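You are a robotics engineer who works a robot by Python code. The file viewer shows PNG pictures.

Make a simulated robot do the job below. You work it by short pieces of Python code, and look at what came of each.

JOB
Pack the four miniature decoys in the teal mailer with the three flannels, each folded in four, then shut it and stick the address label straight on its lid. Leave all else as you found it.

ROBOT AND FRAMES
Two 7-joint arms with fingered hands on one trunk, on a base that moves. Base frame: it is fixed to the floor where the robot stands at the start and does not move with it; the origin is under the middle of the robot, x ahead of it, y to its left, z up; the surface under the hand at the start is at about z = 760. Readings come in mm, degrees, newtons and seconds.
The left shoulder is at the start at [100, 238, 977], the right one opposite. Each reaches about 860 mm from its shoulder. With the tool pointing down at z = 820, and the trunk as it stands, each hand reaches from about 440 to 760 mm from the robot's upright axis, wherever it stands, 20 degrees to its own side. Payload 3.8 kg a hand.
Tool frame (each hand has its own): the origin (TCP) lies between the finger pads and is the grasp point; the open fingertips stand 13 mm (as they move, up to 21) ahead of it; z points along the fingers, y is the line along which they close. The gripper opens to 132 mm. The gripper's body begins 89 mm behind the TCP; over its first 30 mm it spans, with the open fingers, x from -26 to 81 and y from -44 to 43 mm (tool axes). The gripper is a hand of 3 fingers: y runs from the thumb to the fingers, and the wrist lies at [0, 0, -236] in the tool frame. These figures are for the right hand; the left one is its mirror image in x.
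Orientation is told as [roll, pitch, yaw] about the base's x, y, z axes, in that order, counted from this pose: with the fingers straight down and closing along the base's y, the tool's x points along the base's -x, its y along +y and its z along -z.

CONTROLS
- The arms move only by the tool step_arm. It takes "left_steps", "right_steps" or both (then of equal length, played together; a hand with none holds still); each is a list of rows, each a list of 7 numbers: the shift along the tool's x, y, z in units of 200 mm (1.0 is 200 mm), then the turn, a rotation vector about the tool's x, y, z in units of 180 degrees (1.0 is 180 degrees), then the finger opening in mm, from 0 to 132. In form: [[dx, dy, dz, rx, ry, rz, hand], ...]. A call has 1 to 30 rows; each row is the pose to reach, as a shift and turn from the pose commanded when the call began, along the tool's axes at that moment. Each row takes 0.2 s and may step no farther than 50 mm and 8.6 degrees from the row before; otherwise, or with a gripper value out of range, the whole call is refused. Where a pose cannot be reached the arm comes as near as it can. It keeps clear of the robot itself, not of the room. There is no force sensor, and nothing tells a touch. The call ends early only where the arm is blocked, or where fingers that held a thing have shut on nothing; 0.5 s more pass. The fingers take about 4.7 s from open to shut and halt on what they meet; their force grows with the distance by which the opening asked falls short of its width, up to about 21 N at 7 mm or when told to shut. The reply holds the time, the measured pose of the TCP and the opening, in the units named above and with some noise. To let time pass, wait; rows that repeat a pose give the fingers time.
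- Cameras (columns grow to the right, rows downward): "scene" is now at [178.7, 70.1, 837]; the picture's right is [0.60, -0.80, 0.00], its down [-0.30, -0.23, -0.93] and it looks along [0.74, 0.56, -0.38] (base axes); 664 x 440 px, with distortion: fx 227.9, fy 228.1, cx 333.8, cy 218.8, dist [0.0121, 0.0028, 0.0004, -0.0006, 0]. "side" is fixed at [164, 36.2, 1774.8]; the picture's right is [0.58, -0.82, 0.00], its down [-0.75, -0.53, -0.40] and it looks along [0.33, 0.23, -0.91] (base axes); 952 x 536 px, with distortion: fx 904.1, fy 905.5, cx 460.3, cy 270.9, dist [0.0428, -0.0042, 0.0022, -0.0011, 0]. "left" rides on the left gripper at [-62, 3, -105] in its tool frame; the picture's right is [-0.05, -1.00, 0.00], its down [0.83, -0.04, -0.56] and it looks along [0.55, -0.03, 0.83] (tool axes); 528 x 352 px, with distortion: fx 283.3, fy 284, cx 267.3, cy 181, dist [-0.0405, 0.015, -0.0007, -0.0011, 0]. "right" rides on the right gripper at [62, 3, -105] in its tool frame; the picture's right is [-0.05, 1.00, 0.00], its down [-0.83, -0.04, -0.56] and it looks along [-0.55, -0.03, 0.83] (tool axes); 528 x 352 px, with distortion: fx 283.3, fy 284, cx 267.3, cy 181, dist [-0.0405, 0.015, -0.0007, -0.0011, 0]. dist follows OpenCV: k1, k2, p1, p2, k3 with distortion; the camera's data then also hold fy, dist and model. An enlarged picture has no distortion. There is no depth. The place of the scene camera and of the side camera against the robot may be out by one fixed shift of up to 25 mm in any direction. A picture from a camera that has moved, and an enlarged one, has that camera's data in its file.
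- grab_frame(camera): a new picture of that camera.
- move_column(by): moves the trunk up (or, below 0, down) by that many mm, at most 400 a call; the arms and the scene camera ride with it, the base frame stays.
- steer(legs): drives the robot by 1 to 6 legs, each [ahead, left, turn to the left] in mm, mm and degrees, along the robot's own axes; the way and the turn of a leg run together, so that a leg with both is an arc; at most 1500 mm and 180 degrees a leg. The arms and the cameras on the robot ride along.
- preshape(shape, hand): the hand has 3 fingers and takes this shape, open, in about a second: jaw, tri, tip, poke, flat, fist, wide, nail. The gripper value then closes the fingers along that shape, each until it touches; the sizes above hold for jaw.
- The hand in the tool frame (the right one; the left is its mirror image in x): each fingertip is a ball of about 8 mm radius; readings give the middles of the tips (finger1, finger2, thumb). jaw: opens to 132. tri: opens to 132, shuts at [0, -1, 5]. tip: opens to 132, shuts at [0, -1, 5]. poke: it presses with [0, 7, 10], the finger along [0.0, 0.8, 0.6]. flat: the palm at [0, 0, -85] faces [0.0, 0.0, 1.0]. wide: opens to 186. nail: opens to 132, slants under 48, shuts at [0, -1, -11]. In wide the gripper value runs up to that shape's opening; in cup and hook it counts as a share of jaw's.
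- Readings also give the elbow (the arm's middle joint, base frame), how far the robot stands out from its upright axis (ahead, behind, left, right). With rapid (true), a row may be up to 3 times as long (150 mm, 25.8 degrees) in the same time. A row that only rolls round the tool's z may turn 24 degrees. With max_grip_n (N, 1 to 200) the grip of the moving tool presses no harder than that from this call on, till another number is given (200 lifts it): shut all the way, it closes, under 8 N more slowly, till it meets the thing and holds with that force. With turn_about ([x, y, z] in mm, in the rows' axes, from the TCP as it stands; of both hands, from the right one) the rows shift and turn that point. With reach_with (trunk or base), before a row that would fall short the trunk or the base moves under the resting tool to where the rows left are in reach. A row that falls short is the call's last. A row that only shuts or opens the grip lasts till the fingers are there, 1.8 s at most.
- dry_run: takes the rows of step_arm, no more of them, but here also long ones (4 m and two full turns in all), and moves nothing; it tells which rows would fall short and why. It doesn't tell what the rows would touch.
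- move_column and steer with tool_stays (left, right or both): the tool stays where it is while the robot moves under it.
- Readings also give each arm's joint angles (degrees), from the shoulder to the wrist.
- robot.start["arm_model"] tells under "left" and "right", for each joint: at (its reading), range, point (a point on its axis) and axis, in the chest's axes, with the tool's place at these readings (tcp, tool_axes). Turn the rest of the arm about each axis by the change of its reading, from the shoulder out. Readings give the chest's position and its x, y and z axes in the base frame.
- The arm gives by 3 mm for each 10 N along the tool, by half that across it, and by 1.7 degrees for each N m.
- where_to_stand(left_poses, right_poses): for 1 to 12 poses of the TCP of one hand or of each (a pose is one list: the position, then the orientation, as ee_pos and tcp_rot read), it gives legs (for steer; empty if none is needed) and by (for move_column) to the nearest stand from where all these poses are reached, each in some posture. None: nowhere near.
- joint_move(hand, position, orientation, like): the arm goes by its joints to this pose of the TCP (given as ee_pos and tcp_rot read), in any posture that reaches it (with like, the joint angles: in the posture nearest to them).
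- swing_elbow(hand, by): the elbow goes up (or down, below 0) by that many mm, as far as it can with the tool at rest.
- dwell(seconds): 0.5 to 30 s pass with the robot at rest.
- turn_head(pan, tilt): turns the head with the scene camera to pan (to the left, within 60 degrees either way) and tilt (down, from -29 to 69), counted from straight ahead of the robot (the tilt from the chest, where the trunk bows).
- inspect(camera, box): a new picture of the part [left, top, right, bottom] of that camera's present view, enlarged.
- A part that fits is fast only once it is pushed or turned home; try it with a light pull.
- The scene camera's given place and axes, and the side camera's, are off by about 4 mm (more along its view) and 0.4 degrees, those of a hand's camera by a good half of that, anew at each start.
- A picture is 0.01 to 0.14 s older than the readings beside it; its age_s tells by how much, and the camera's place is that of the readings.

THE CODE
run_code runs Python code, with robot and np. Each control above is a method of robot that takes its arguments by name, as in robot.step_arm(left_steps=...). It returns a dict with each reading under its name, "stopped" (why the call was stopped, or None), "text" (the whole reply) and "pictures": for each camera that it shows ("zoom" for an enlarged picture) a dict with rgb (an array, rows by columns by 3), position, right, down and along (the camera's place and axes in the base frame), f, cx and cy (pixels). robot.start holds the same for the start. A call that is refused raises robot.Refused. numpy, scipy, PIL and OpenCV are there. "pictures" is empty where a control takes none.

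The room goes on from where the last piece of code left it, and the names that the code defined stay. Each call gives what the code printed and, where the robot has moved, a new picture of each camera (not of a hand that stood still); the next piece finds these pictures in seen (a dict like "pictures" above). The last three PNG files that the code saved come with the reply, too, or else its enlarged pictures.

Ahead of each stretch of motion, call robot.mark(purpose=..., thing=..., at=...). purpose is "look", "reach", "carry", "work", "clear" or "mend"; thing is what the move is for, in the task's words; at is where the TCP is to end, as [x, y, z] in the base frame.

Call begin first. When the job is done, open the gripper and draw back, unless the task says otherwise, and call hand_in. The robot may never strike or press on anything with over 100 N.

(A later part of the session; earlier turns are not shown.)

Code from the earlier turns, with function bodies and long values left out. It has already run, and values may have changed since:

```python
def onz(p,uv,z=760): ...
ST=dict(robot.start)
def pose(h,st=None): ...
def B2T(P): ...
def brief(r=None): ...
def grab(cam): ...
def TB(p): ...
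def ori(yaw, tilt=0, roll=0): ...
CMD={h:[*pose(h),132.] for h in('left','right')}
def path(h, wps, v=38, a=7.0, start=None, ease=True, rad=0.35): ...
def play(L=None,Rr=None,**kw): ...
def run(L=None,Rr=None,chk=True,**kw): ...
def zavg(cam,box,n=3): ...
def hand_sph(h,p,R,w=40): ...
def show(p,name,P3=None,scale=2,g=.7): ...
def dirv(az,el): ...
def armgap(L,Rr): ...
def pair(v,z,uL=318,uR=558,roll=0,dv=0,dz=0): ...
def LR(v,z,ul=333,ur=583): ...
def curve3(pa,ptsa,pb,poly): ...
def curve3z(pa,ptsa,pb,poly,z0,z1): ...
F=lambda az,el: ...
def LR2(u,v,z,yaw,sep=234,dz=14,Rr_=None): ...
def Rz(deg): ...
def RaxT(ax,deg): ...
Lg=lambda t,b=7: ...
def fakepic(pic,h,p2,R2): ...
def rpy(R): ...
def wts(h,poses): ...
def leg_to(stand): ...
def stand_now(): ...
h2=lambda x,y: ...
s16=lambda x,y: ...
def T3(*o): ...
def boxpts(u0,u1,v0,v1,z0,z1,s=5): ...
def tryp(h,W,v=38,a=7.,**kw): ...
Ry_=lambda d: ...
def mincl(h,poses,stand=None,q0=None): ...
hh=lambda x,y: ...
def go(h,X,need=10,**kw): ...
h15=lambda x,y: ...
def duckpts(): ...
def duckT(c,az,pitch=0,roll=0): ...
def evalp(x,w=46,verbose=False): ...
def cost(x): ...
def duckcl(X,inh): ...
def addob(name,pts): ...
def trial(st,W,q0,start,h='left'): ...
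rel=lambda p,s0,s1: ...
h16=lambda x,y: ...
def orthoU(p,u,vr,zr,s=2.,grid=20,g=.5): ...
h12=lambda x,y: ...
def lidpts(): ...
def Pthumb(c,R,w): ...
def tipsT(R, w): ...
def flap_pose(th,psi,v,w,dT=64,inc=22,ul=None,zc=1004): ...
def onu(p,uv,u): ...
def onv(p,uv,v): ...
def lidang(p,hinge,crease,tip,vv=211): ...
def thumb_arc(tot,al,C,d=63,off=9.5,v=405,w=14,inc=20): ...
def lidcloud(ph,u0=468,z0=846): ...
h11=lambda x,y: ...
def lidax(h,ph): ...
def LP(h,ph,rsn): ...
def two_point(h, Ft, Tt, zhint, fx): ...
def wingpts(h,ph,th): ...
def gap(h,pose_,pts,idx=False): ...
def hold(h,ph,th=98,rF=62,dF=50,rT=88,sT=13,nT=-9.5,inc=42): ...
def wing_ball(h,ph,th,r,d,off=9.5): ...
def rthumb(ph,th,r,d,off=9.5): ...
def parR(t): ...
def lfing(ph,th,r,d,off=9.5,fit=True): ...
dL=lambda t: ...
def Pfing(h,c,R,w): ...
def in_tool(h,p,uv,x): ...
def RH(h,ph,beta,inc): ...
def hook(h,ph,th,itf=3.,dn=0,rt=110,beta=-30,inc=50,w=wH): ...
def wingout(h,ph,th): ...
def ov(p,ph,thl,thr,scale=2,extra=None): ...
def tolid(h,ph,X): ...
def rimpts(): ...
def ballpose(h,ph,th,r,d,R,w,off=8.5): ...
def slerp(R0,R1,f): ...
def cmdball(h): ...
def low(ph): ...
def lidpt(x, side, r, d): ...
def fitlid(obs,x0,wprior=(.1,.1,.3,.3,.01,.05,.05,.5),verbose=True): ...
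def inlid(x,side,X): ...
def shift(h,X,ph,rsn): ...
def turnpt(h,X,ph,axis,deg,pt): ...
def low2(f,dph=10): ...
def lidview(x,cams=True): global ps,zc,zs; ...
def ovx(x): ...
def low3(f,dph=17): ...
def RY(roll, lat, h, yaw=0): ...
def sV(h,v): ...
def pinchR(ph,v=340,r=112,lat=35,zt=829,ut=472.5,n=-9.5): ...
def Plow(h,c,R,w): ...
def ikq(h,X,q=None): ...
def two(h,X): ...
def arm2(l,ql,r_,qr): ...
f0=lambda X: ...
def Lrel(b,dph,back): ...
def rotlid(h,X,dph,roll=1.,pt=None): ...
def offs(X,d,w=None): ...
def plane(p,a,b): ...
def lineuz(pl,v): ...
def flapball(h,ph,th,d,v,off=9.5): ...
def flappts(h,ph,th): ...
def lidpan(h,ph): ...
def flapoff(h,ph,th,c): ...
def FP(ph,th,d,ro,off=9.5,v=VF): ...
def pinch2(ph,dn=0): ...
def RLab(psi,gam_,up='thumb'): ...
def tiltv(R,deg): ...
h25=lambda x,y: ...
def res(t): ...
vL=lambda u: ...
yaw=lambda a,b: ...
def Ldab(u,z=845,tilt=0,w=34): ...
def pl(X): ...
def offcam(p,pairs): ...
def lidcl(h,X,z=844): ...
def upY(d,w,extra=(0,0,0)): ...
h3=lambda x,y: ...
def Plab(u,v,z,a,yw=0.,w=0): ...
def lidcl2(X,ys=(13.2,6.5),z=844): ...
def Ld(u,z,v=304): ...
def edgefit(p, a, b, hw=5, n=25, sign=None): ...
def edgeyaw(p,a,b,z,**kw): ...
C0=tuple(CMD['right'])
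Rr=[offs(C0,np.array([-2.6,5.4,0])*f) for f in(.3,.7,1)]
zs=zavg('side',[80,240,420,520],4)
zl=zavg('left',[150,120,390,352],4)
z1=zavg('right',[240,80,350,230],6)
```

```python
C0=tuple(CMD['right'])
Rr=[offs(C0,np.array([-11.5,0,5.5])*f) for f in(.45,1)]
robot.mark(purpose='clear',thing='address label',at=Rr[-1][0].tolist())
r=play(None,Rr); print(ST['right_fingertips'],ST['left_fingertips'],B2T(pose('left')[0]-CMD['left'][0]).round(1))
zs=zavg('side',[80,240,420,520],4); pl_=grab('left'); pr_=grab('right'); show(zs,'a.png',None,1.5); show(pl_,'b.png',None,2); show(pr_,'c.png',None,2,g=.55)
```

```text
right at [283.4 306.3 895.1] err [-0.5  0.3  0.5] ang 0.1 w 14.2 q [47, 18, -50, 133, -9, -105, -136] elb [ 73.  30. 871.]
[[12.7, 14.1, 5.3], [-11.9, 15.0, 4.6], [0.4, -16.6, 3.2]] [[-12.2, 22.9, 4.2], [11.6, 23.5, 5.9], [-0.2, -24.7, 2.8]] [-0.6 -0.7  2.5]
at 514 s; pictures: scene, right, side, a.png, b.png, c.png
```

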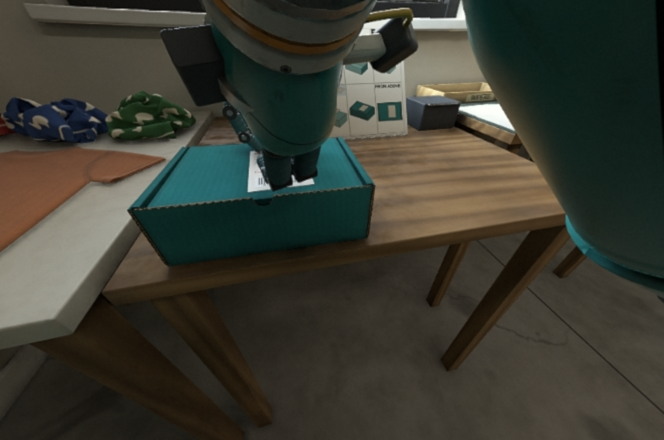

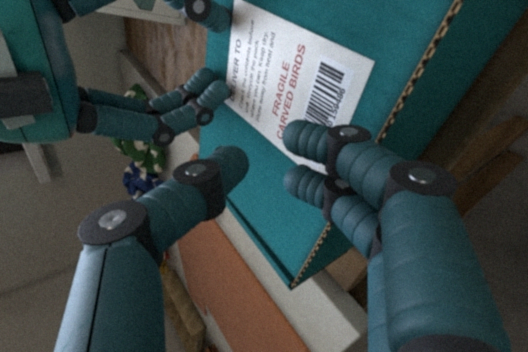

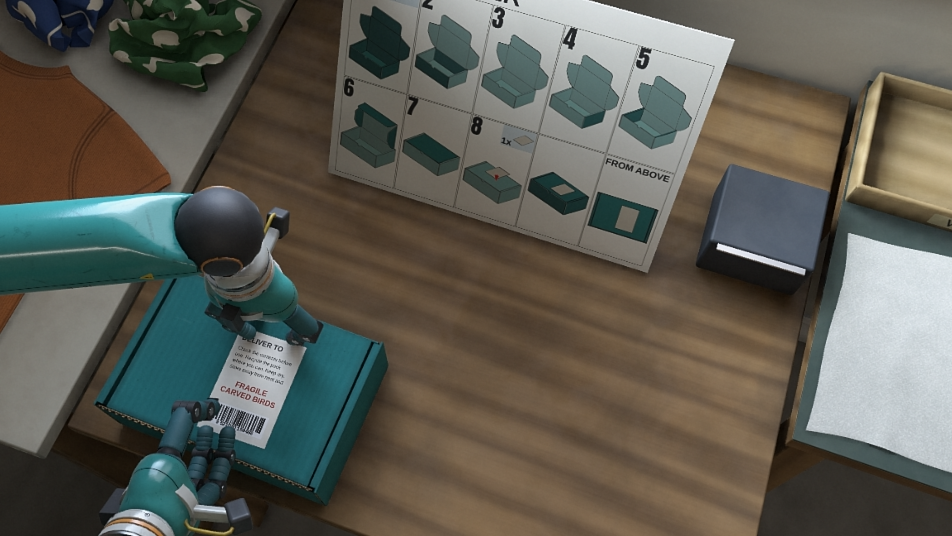

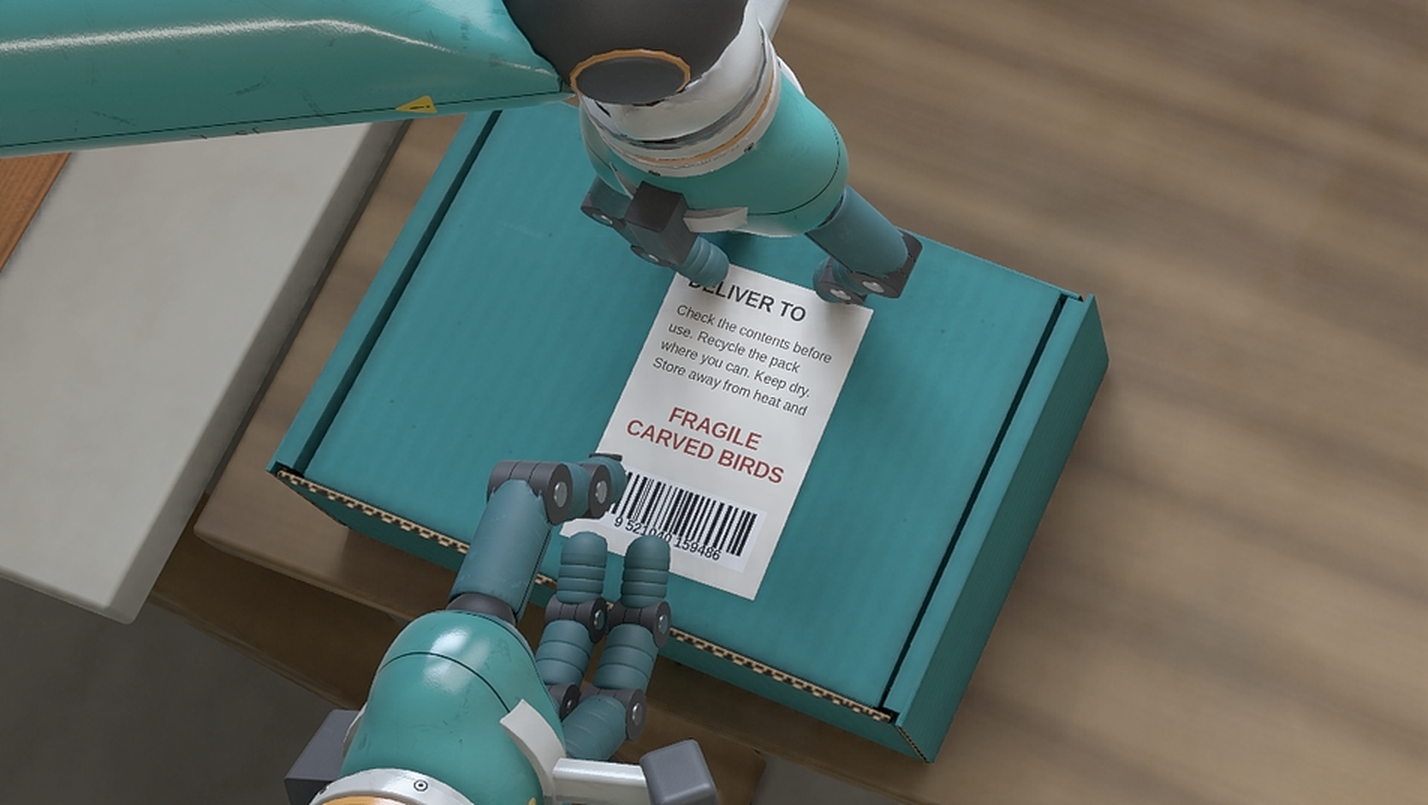

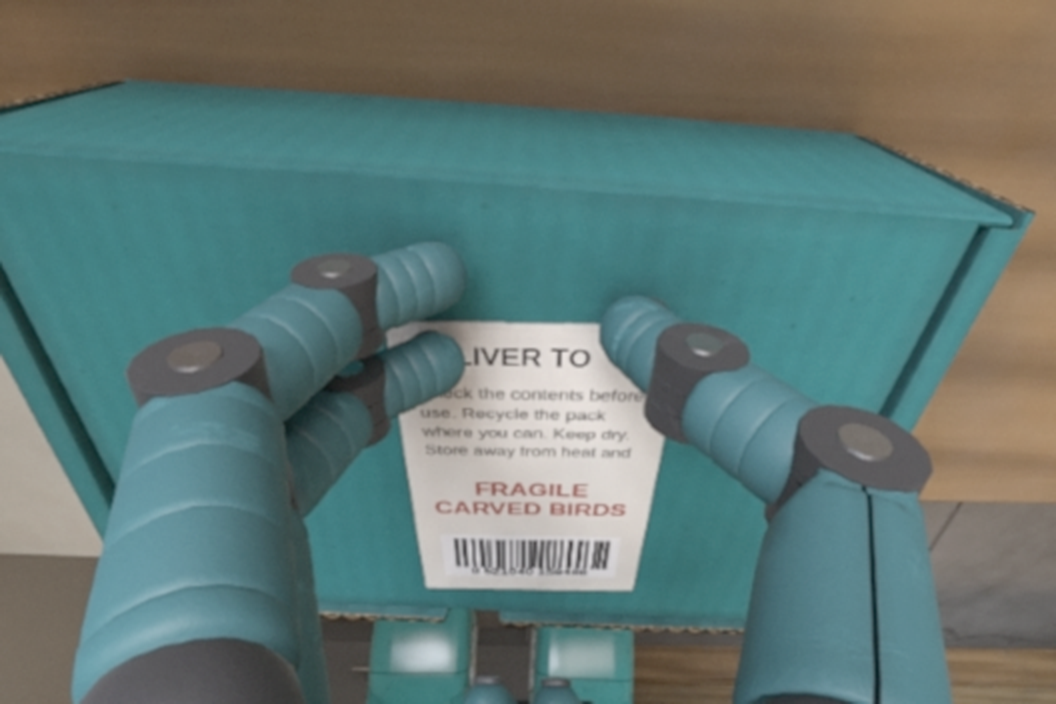

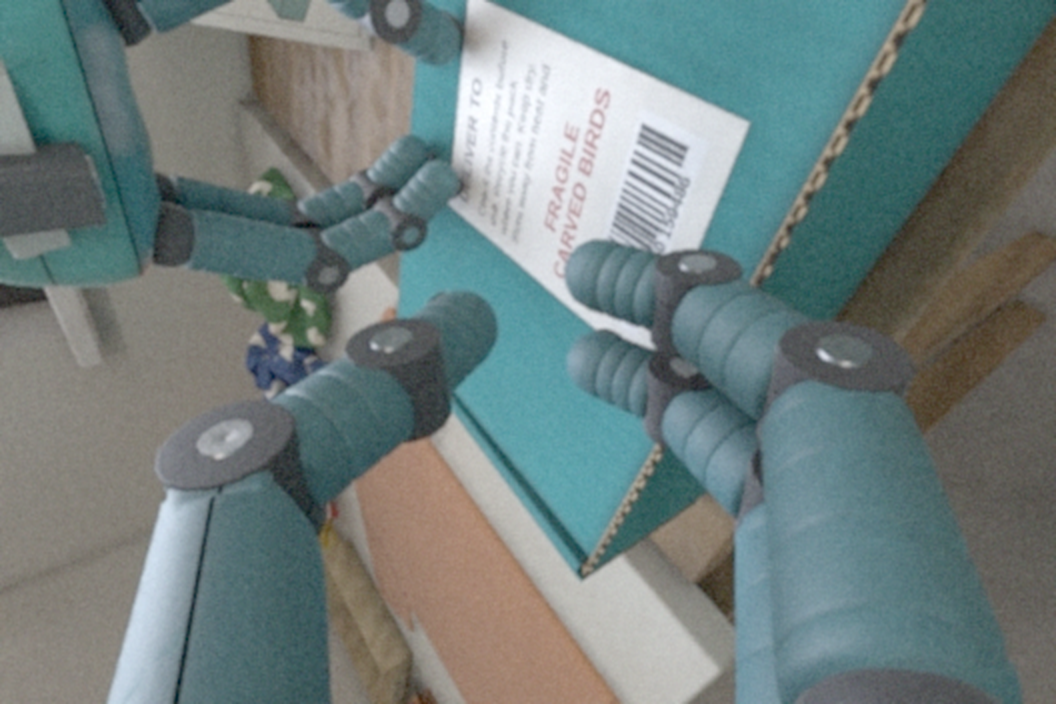

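```python
print('label far',edgeyaw(zs,h15(738,266),h15(810,290),842.5,hw=3),'right',edgeyaw(zs,h15(870,315),h15(756,594),842,hw=3),'left',edgeyaw(zs,h15(673,280),h15(602,443),842,hw=3),'near',edgeyaw(zs,h15(678,574),h15(748,597),841.5,hw=3))
print('lid back',edgeyaw(zs,h15(930,242),h15(1055,287),843,hw=3),'left',edgeyaw(zs,h15(497,120),h15(310,465),842,hw=2.5))
for nm,a,b in(('right wall outer',(1094,299),(899,724)),('front rim',(278,472),(890,716)),('lid right',(1061,293),(880,707))):
    A,B=B2T(onz(zs,h15(*a),843)),B2T(onz(zs,h15(*b),843)); print(nm,A.round(1),B.round(1),round((yaw(A,B)+45)%90-45,2))
print('leftcam far',edgeyaw(pl_,hh(440,321),hh(595,323),849,hw=2),'near',edgeyaw(pl_,hh(432,587),hh(628,590),847.5,hw=2),'left',edgeyaw(pl_,hh(402,440),hh(425,580),848,hw=2),'right',edgeyaw(pl_,hh(661,445),hh(636,582),848,hw=2))
```

```text
label far (1.88, array([400.5, 308.5]), 0.07) right (2.23, array([343.8, 266.1]), 0.06) left (2.2, array([353.4, 342.7]), 0.05) near (1.9, array([286.8, 279.7]), 0.04)
lid back (-1.25, array([433.8, 233.5]), 0.39) left (-0.3, array([347.9, 436.8]), 0.08)
right wall outer [434.2 192.5 843. ] [265.2 197.  843. ] -1.53
front rim [269.8 445.8 843. ] [266.7 201.1 843. ] -0.73
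lid right [432.1 205.  843. ] [268.3 205.7 843. ] -0.24
leftcam far (1.67, array([397.9, 307. ]), 0.07) near (1.06, array([288.6, 298.8]), 0.15) left (2.22, array([327.3, 337.3]), 0.05) right (1.48, array([329.1, 263.4]), 0.05)
at 514 s; pictures: none, as the robot has not moved
```

```python
RD=ori(1.5)
def Ld(u,z): return (TB([u,300.4+(u-328)*.033,z]),RD,34)
def dab(u,z): return [Ld(u,866.5),Ld(u,862),Ld(u,z),Ld(u,z),Ld(u,z)]
L=[(TB([402,304,864]),slerp(CMD['left'][1],RD,.3),34),(TB([398,303.5,871]),slerp(CMD['left'][1],RD,.7),34),Ld(386,873)]+dab(379,859)
L+=[Ld(379,864),Ld(373,872),Ld(350,874)]+dab(341.5,858.5)
C0=tuple(CMD['right']); Rend=(TB([375,70,945]),RLab(10,33),110)
Rr=path('right',[(TB([280,235,912]),slerp(C0[1],Rend[1],.25),110),(TB([315,135,935]),slerp(C0[1],Rend[1],.7),110),Rend],v=24,a=5)
n=max(len(L),len(Rr)); Lx=L+[L[-1]]*(n-len(L)); Rx=[(p_,R_,min(110,15+5.6*i)) for i,(p_,R_,w_) in enumerate(Rr+[Rr[-1]]*(n-len(Rr)))]
armgap(Lx,Rx); print(len(L),len(Rr),[round(float((hand_sph('right',*x)[:,2]-hand_sph('right',*x)[:,3]).min())) for x in Rx])
robot.mark(purpose='work',thing='address label',at=L[-1][0].tolist())
r=run(L,Rr); print(ST['left_fingertips'])
zs=zavg('side',[80,240,420,520],3); zc=zavg('scene',[110,90,400,280],3); show(zs,'a.png',None,1.5); show(zc,'b.png',None,2)
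```

```text
arm gap (62, 3) pinch distance [124, 125, 123, 130, 143, 157, 172, 187, 200, 209, 223, 240, 248, 249, 249, 249]
16 13 [869, 873, 877, 881, 884, 887, 890, 892, 894, 894, 894, 894, 893, 890, 888, 886]
left ikerr 0.2 head 277 qend [100.  31. -78.  83. -93.  84. -15.] {'hbox': (21, 13), 'hwhite': (29, 15), 'hblack': (33, 0)}
right ikerr 9.7 head 89 qend [  30.   22.    7.  134.   21.  -87. -171.] {'hbox': (36, 0)}
NOT RUN: right hand would fall short: row 6, 7, 8 (row 6: joint 4, 7 at its end (1 is at the shoulder); short by 23.0 mm and 1.0 degrees; another posture of the arm reaches the last pose; with reach_with the robot looks for a place from which the rows are in reach)
left 
[[-12.2, 22.9, 4.2], [11.6, 23.5, 5.9], [-0.2, -24.7, 2.8]]
at 514 s; pictures: scene, side, a.png, b.png
```

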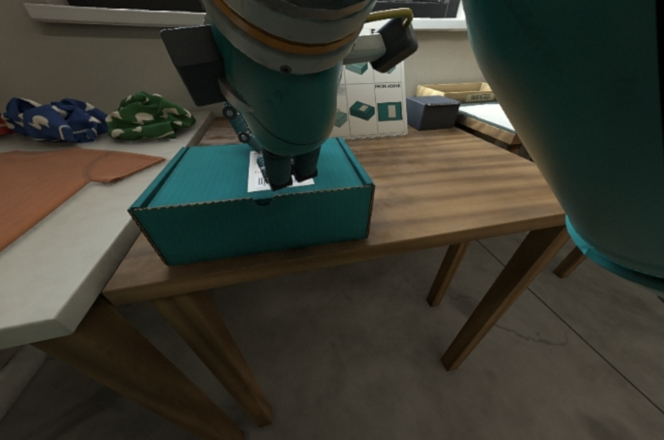

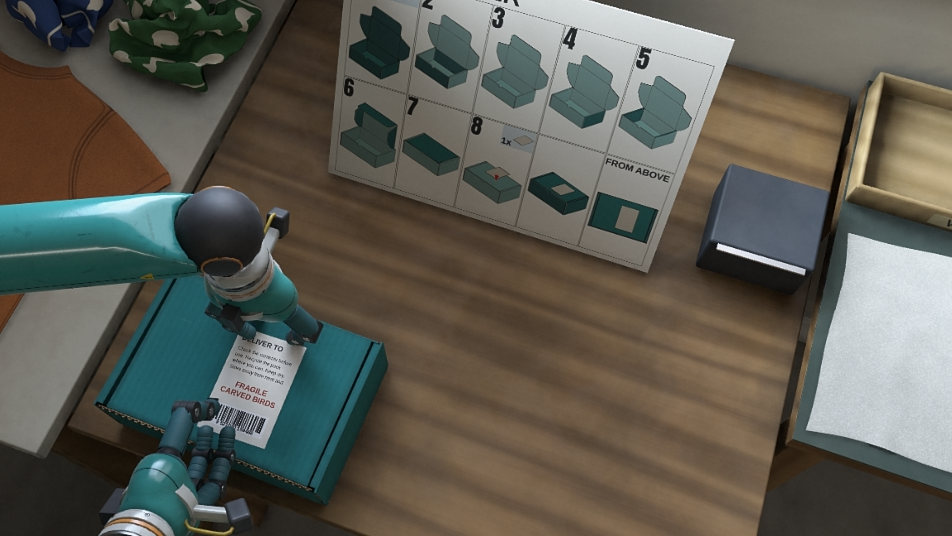

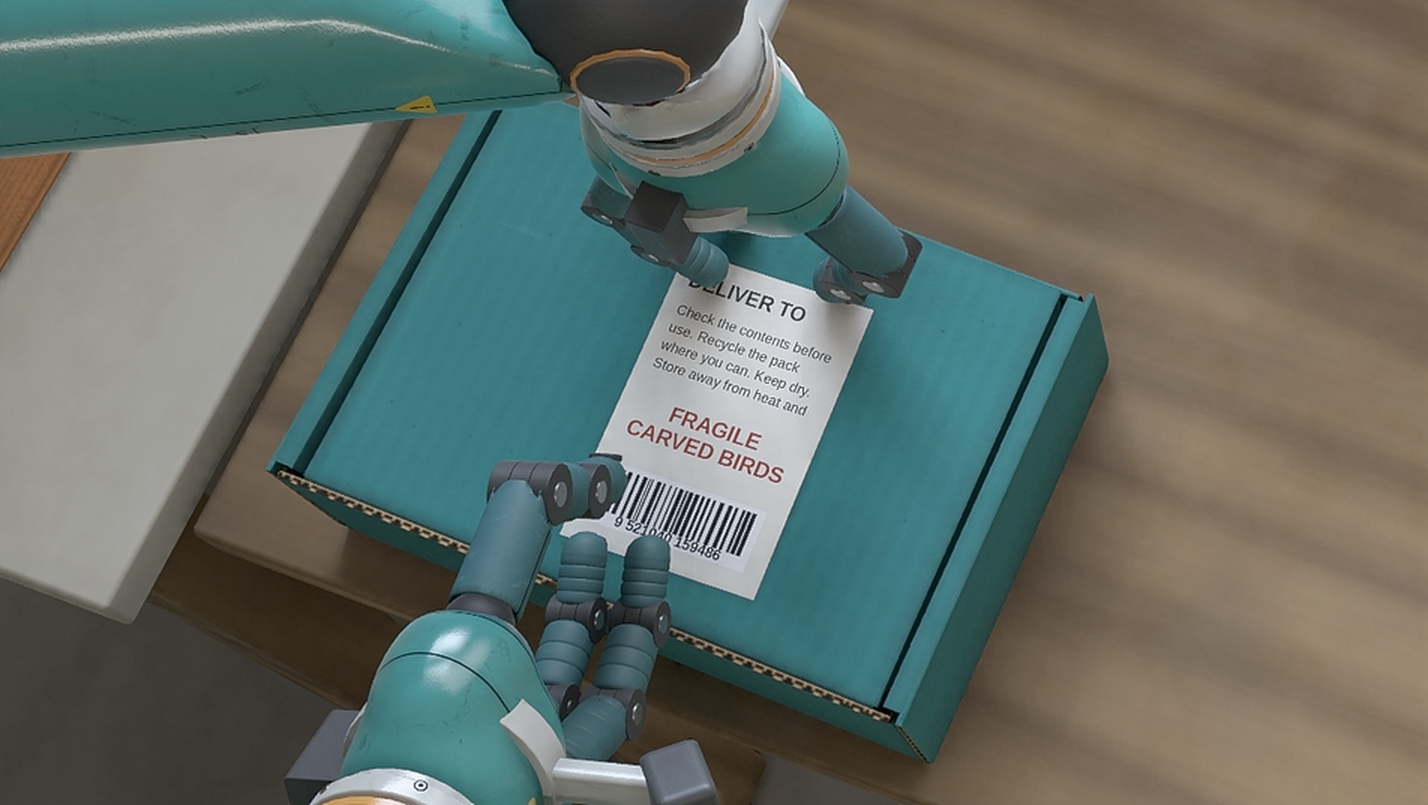

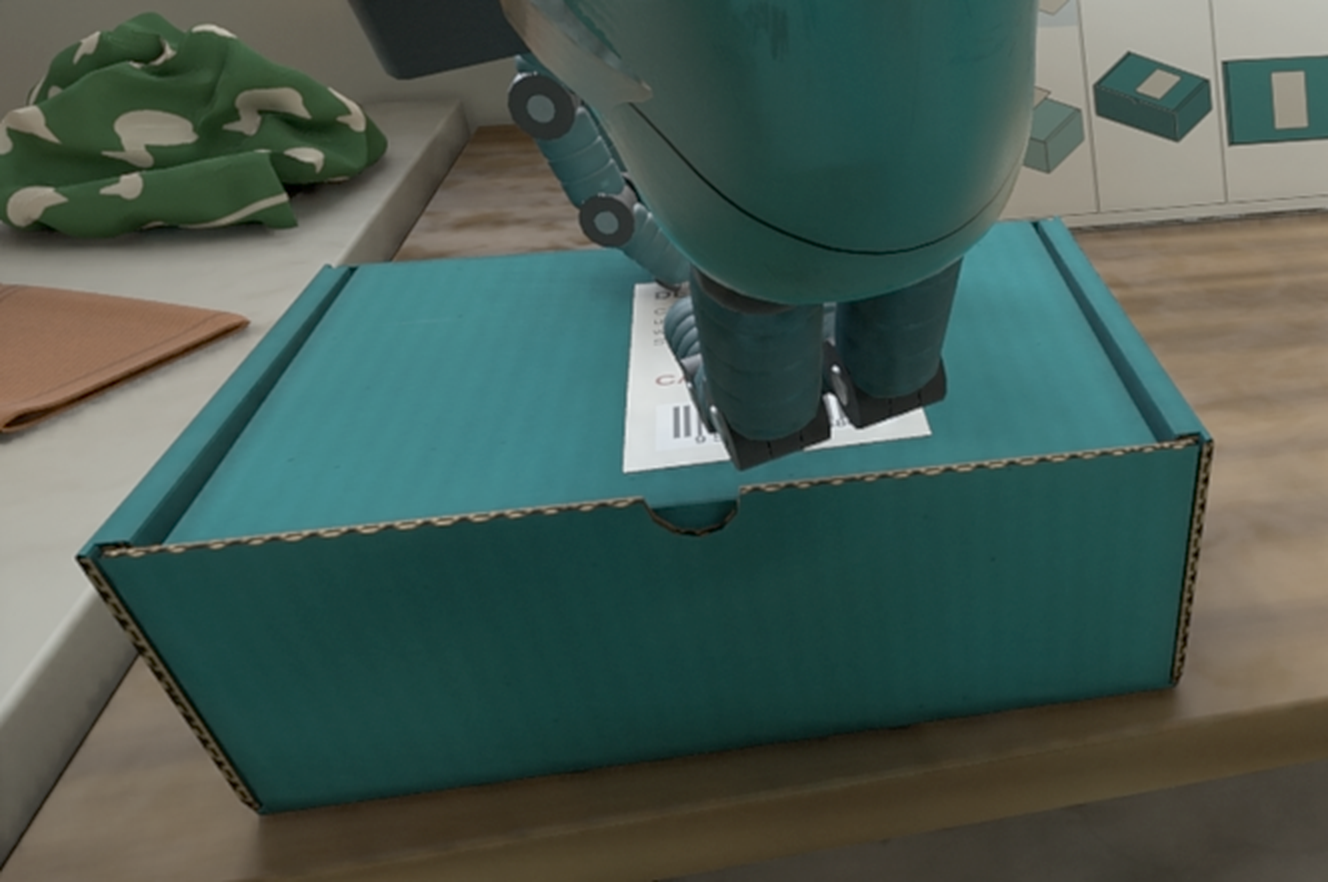

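```python
Rend=(TB([395,70,915]),RLab(10,15),110)
Rr=path('right',[(TB([292,245,908]),slerp(C0[1],Rend[1],.45),110),(TB([340,150,915]),slerp(C0[1],Rend[1],.85),110),Rend],v=24,a=4)
n=max(len(L),len(Rr)); Lx=L+[L[-1]]*(n-len(L)); Rx=[(p_,R_,min(110,15+5.6*i)) for i,(p_,R_,w_) in enumerate(Rr+[Rr[-1]]*(n-len(Rr)))]
armgap(Lx,Rx); mz=[round(float((hand_sph('right',*x)[:,2]-hand_sph('right',*x)[:,3]).min())) for x in Rx]; print(len(L),len(Rr),mz,[round(B2T(x[0])[1]) for x in Rx])
if min(m_ for m_,x in zip(mz,Rx) if B2T(x[0])[1]>150)>853:
    robot.mark(purpose='work',thing='address label',at=L[-1][0].tolist())
    r=run(L,Rr); print(ST['left_fingertips'])
    zs=zavg('side',[80,240,420,520],3); zc=zavg('scene',[110,90,400,280],3); show(zs,'a.png',None,1.5); show(zc,'b.png',None,2)
```

```text
arm gap (50, 3) pinch distance [122, 118, 111, 115, 125, 138, 152, 167, 182, 196, 215, 235, 243, 244, 244, 244]
16 13 [868, 870, 871, 871, 869, 868, 866, 865, 864, 862, 860, 858, 857, 855, 852, 850] [294, 273, 252, 230, 210, 189, 169, 149, 130, 111, 92, 77, 70, 70, 70, 70]
left ikerr 0.2 head 277 qend [100.  31. -78.  83. -93.  84. -15.] {'hbox': (21, 13), 'hwhite': (29, 15), 'hblack': (33, 0)}
right ikerr 0.1 head 87 qend [  24.   58.  -24.  128.   -7.  -46. -117.] {'hbox': (1, 5)}
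left at [340.6 300.3 861.2] err [-0.9 -0.6  2.7] ang 0.4 w 34.1 q [101, 31, -80, 84, -92, 82, -14] elb [ 230.  577. 1136.]
right at [394.   70.1 915.3] err [-1.   0.1  0.3] ang 0.3 w 108.3 q [24, 58, -24, 128, -7, -46, -117] elb [ -39. -184.  953.]
[[-11.6, 25.5, 4.7], [11.7, 24.8, 5.0], [-0.1, -25.9, 4.5]]
at 517 s; pictures: scene, right, left, side, a.png, b.png
```

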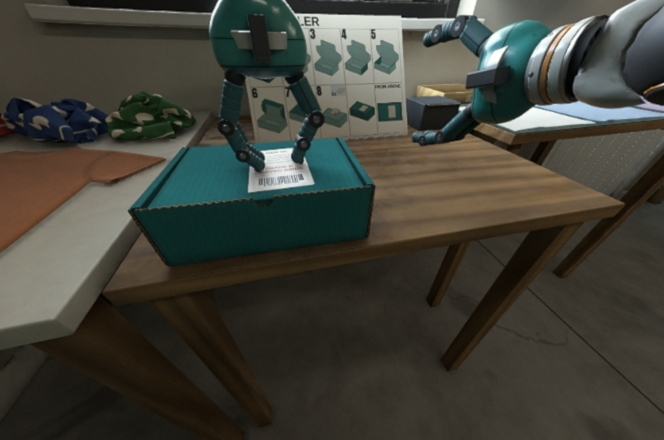

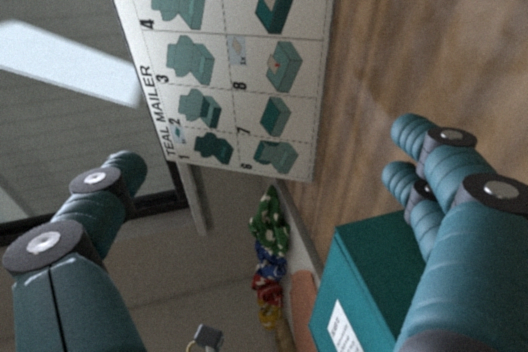

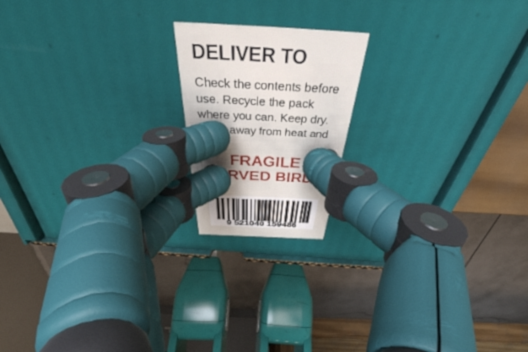

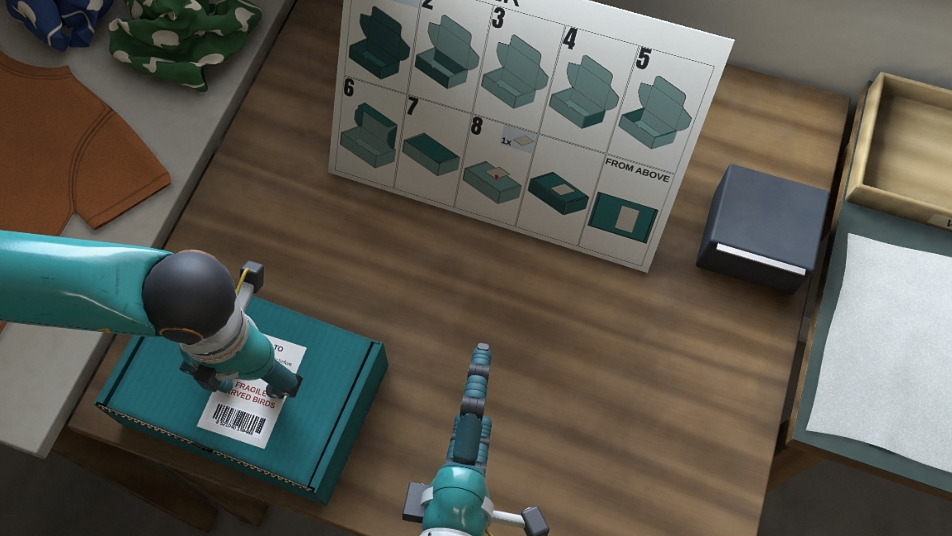

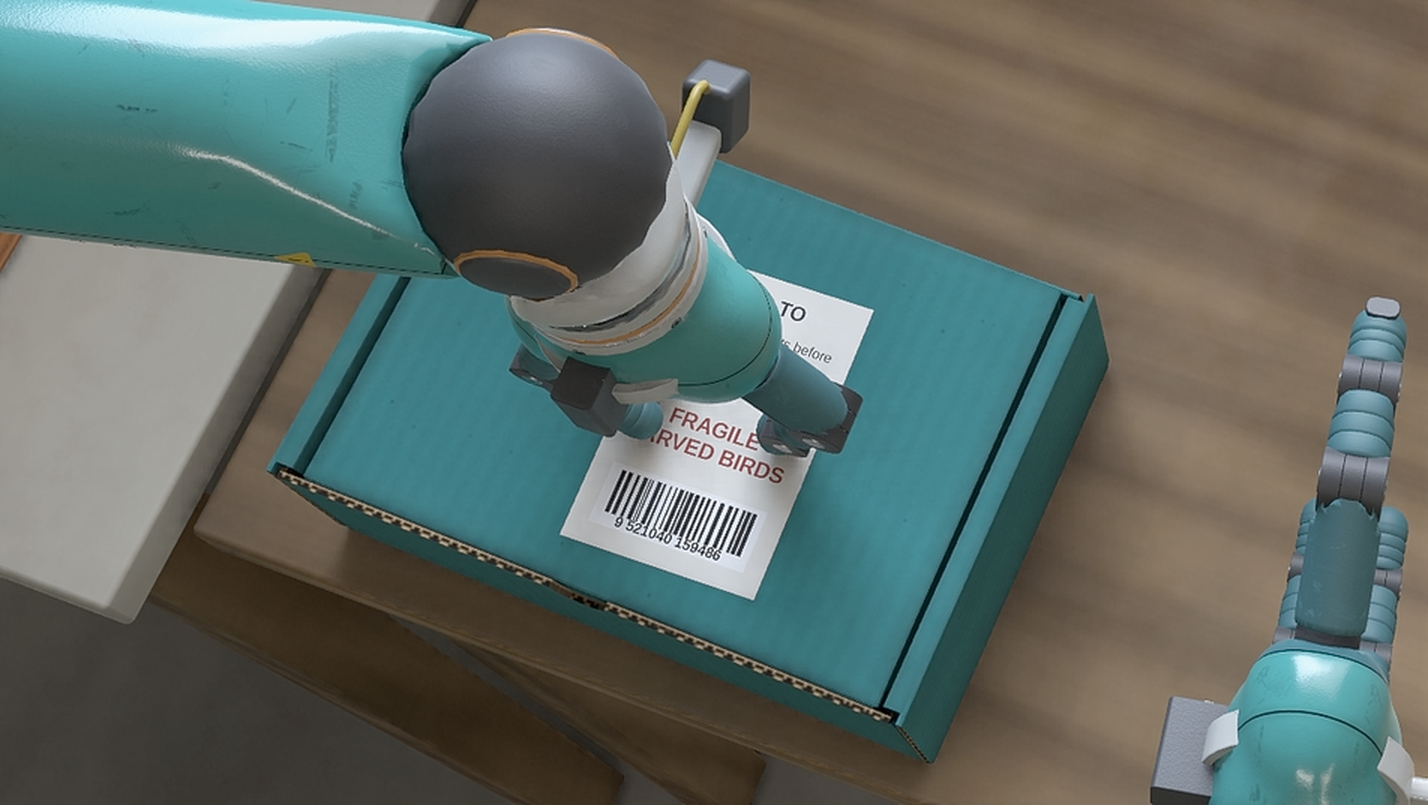

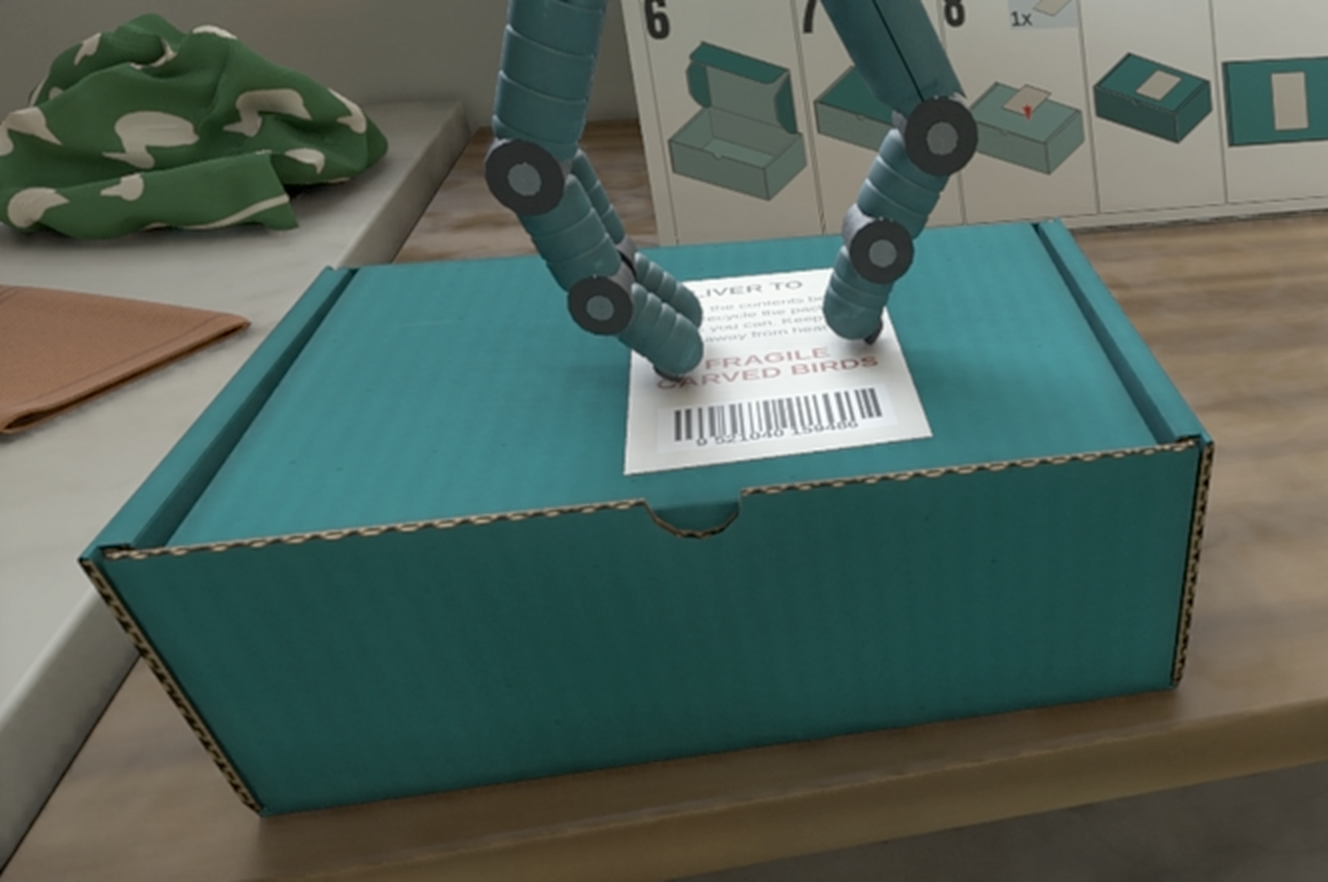

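```python
L=[Ld(341.5,857),Ld(341.5,857),Ld(341.5,863),Ld(336,870.5),Ld(314,872),Ld(306,865),Ld(306,860.5),Ld(306,857.5),Ld(306,856)]
robot.mark(purpose='work',thing='address label',at=L[-1][0].tolist())
r=run(L); print(ST['left_fingertips'])
zc=zavg('scene',[110,90,400,280],3); show(zc,'b.png',None,2)
```

```text
left ikerr 0.2 head 274 qend [101.  33. -80.  92. -93.  82.  -8.] {'hbox': (0, 8), 'hwhite': (28, 1)}
left at [305.3 299.1 859.9] err [-0.7 -0.6  3.9] ang 0.5 w 35.5 q [101, 33, -80, 92, -93, 82, -7] elb [ 230.  588. 1136.]
[[-12.5, 25.6, 5.0], [11.7, 24.8, 5.0], [-0.1, -25.9, 4.5]]
at 520 s; pictures: scene, left, side, b.png
```

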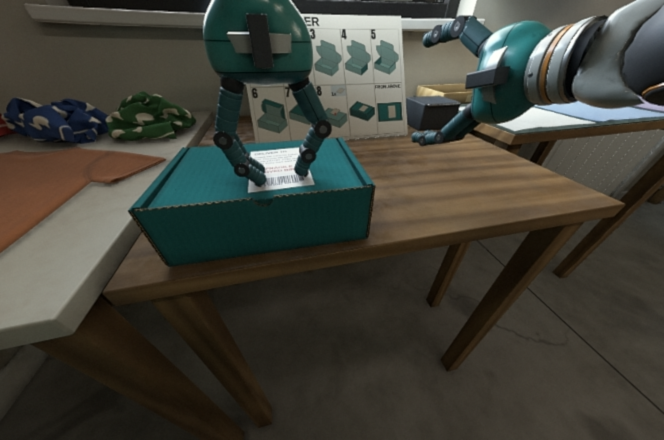

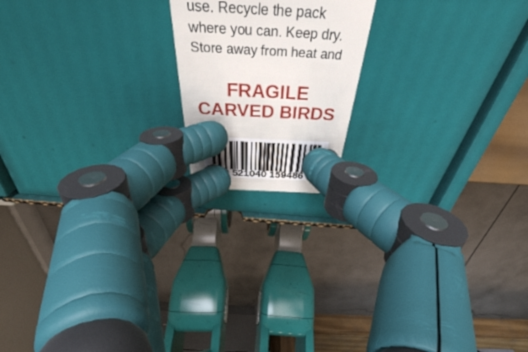

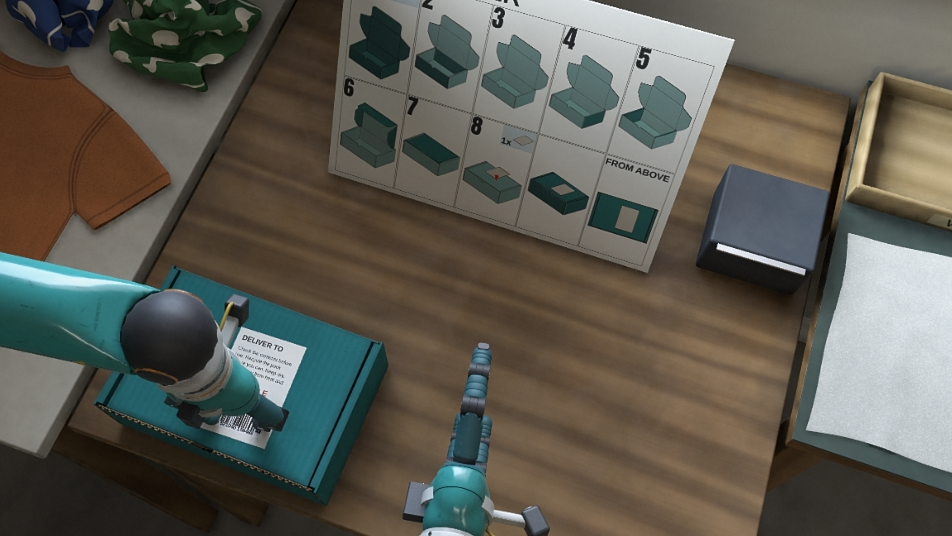

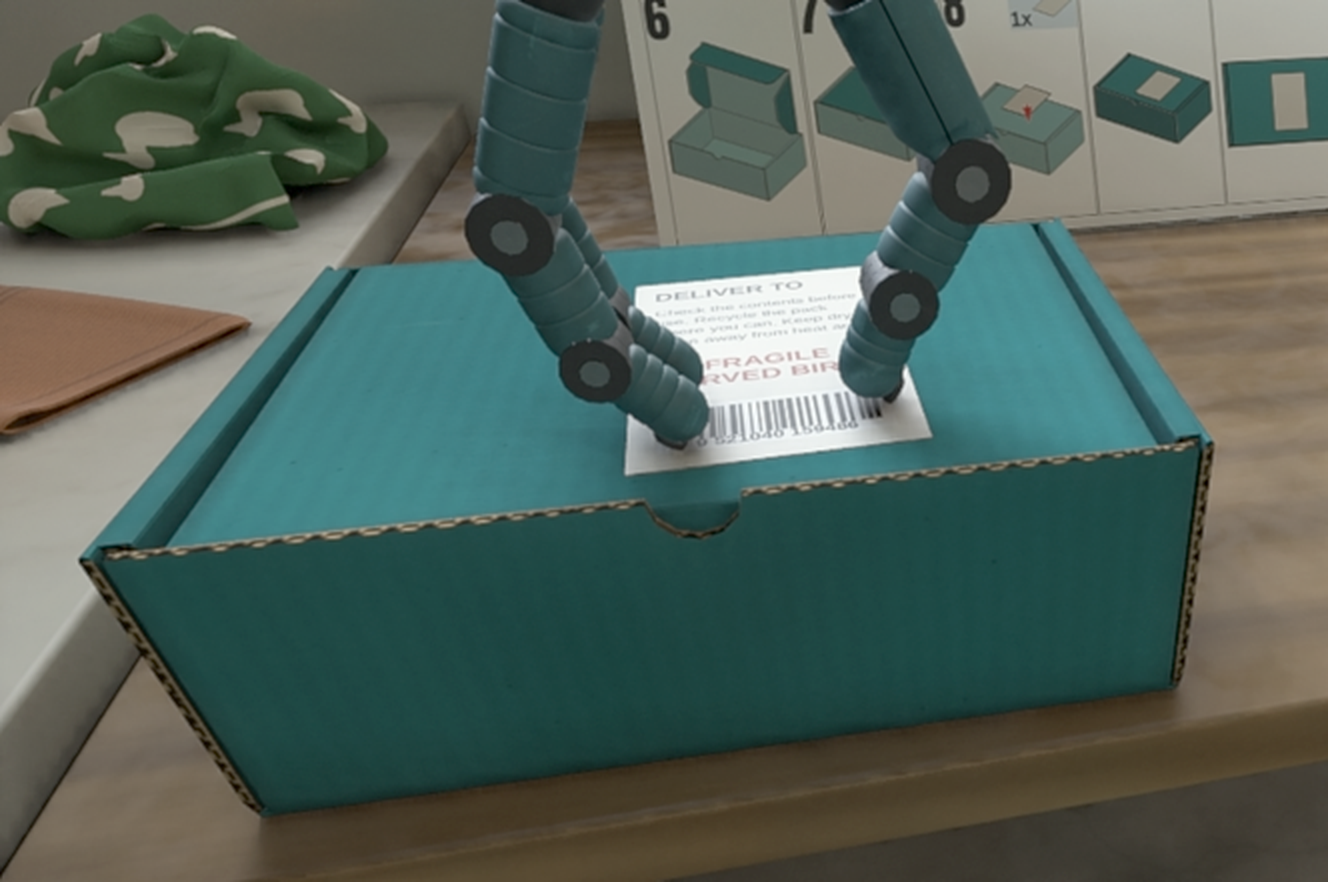

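```python
Lend=(TB([290,520,975]),ori(1.5),110)
L=[Ld(306,862),Ld(306,873)]+path('left',[(TB([304,325,925]),RD,110),Lend],v=28,a=5,start=Ld(306,873))
robot.mark(purpose='clear',thing='teal mailer',at=Lend[0].tolist())
r=run(L); brief()
zs=zavg('side',[80,240,420,520],4); zc=zavg('scene',[110,90,400,280],4); show(zs,'a.png',None,1.5); show(zc,'b.png',None,2)
z5=zavg('scene',[235,140,330,205],5); show(z5,'c.png',None,1.6)
```

```text
left ikerr 0.2 head 270 qend [100.  73. -70. 114. -80.  90. -24.] {'hbox': (6, 0)}
left at [289.  520.4 975.1] err [-1.   0.4  0.1] ang 0.1 w 110.7 q [100, 73, -70, 114, -80, 90, -24] elb [ 133.  777. 1207.]
left T [289.  520.4 975.1] rot [-0.1, 0.0, 16.4] w 110.7 tip q [100.4, 73.3, -70.2, 114.4, -79.8, 89.8, -24.2] elbT [ 133.  777. 1207.]
right T [394.8  70.  915.4] rot [-75.2, 0.0, 115.2] w 108.3 tip q [23.7, 57.7, -23.7, 127.8, -6.8, -45.8, -116.7] elbT [ -38. -184.  953.]
t 522.7 base [-227.7, 265.6, 14.8] chest [-214.3, 268.8, 1143.0] [0.9223, 0.2424, -0.301] stopped None
at 523 s; pictures: scene, left, side, a.png, b.png, c.png
```

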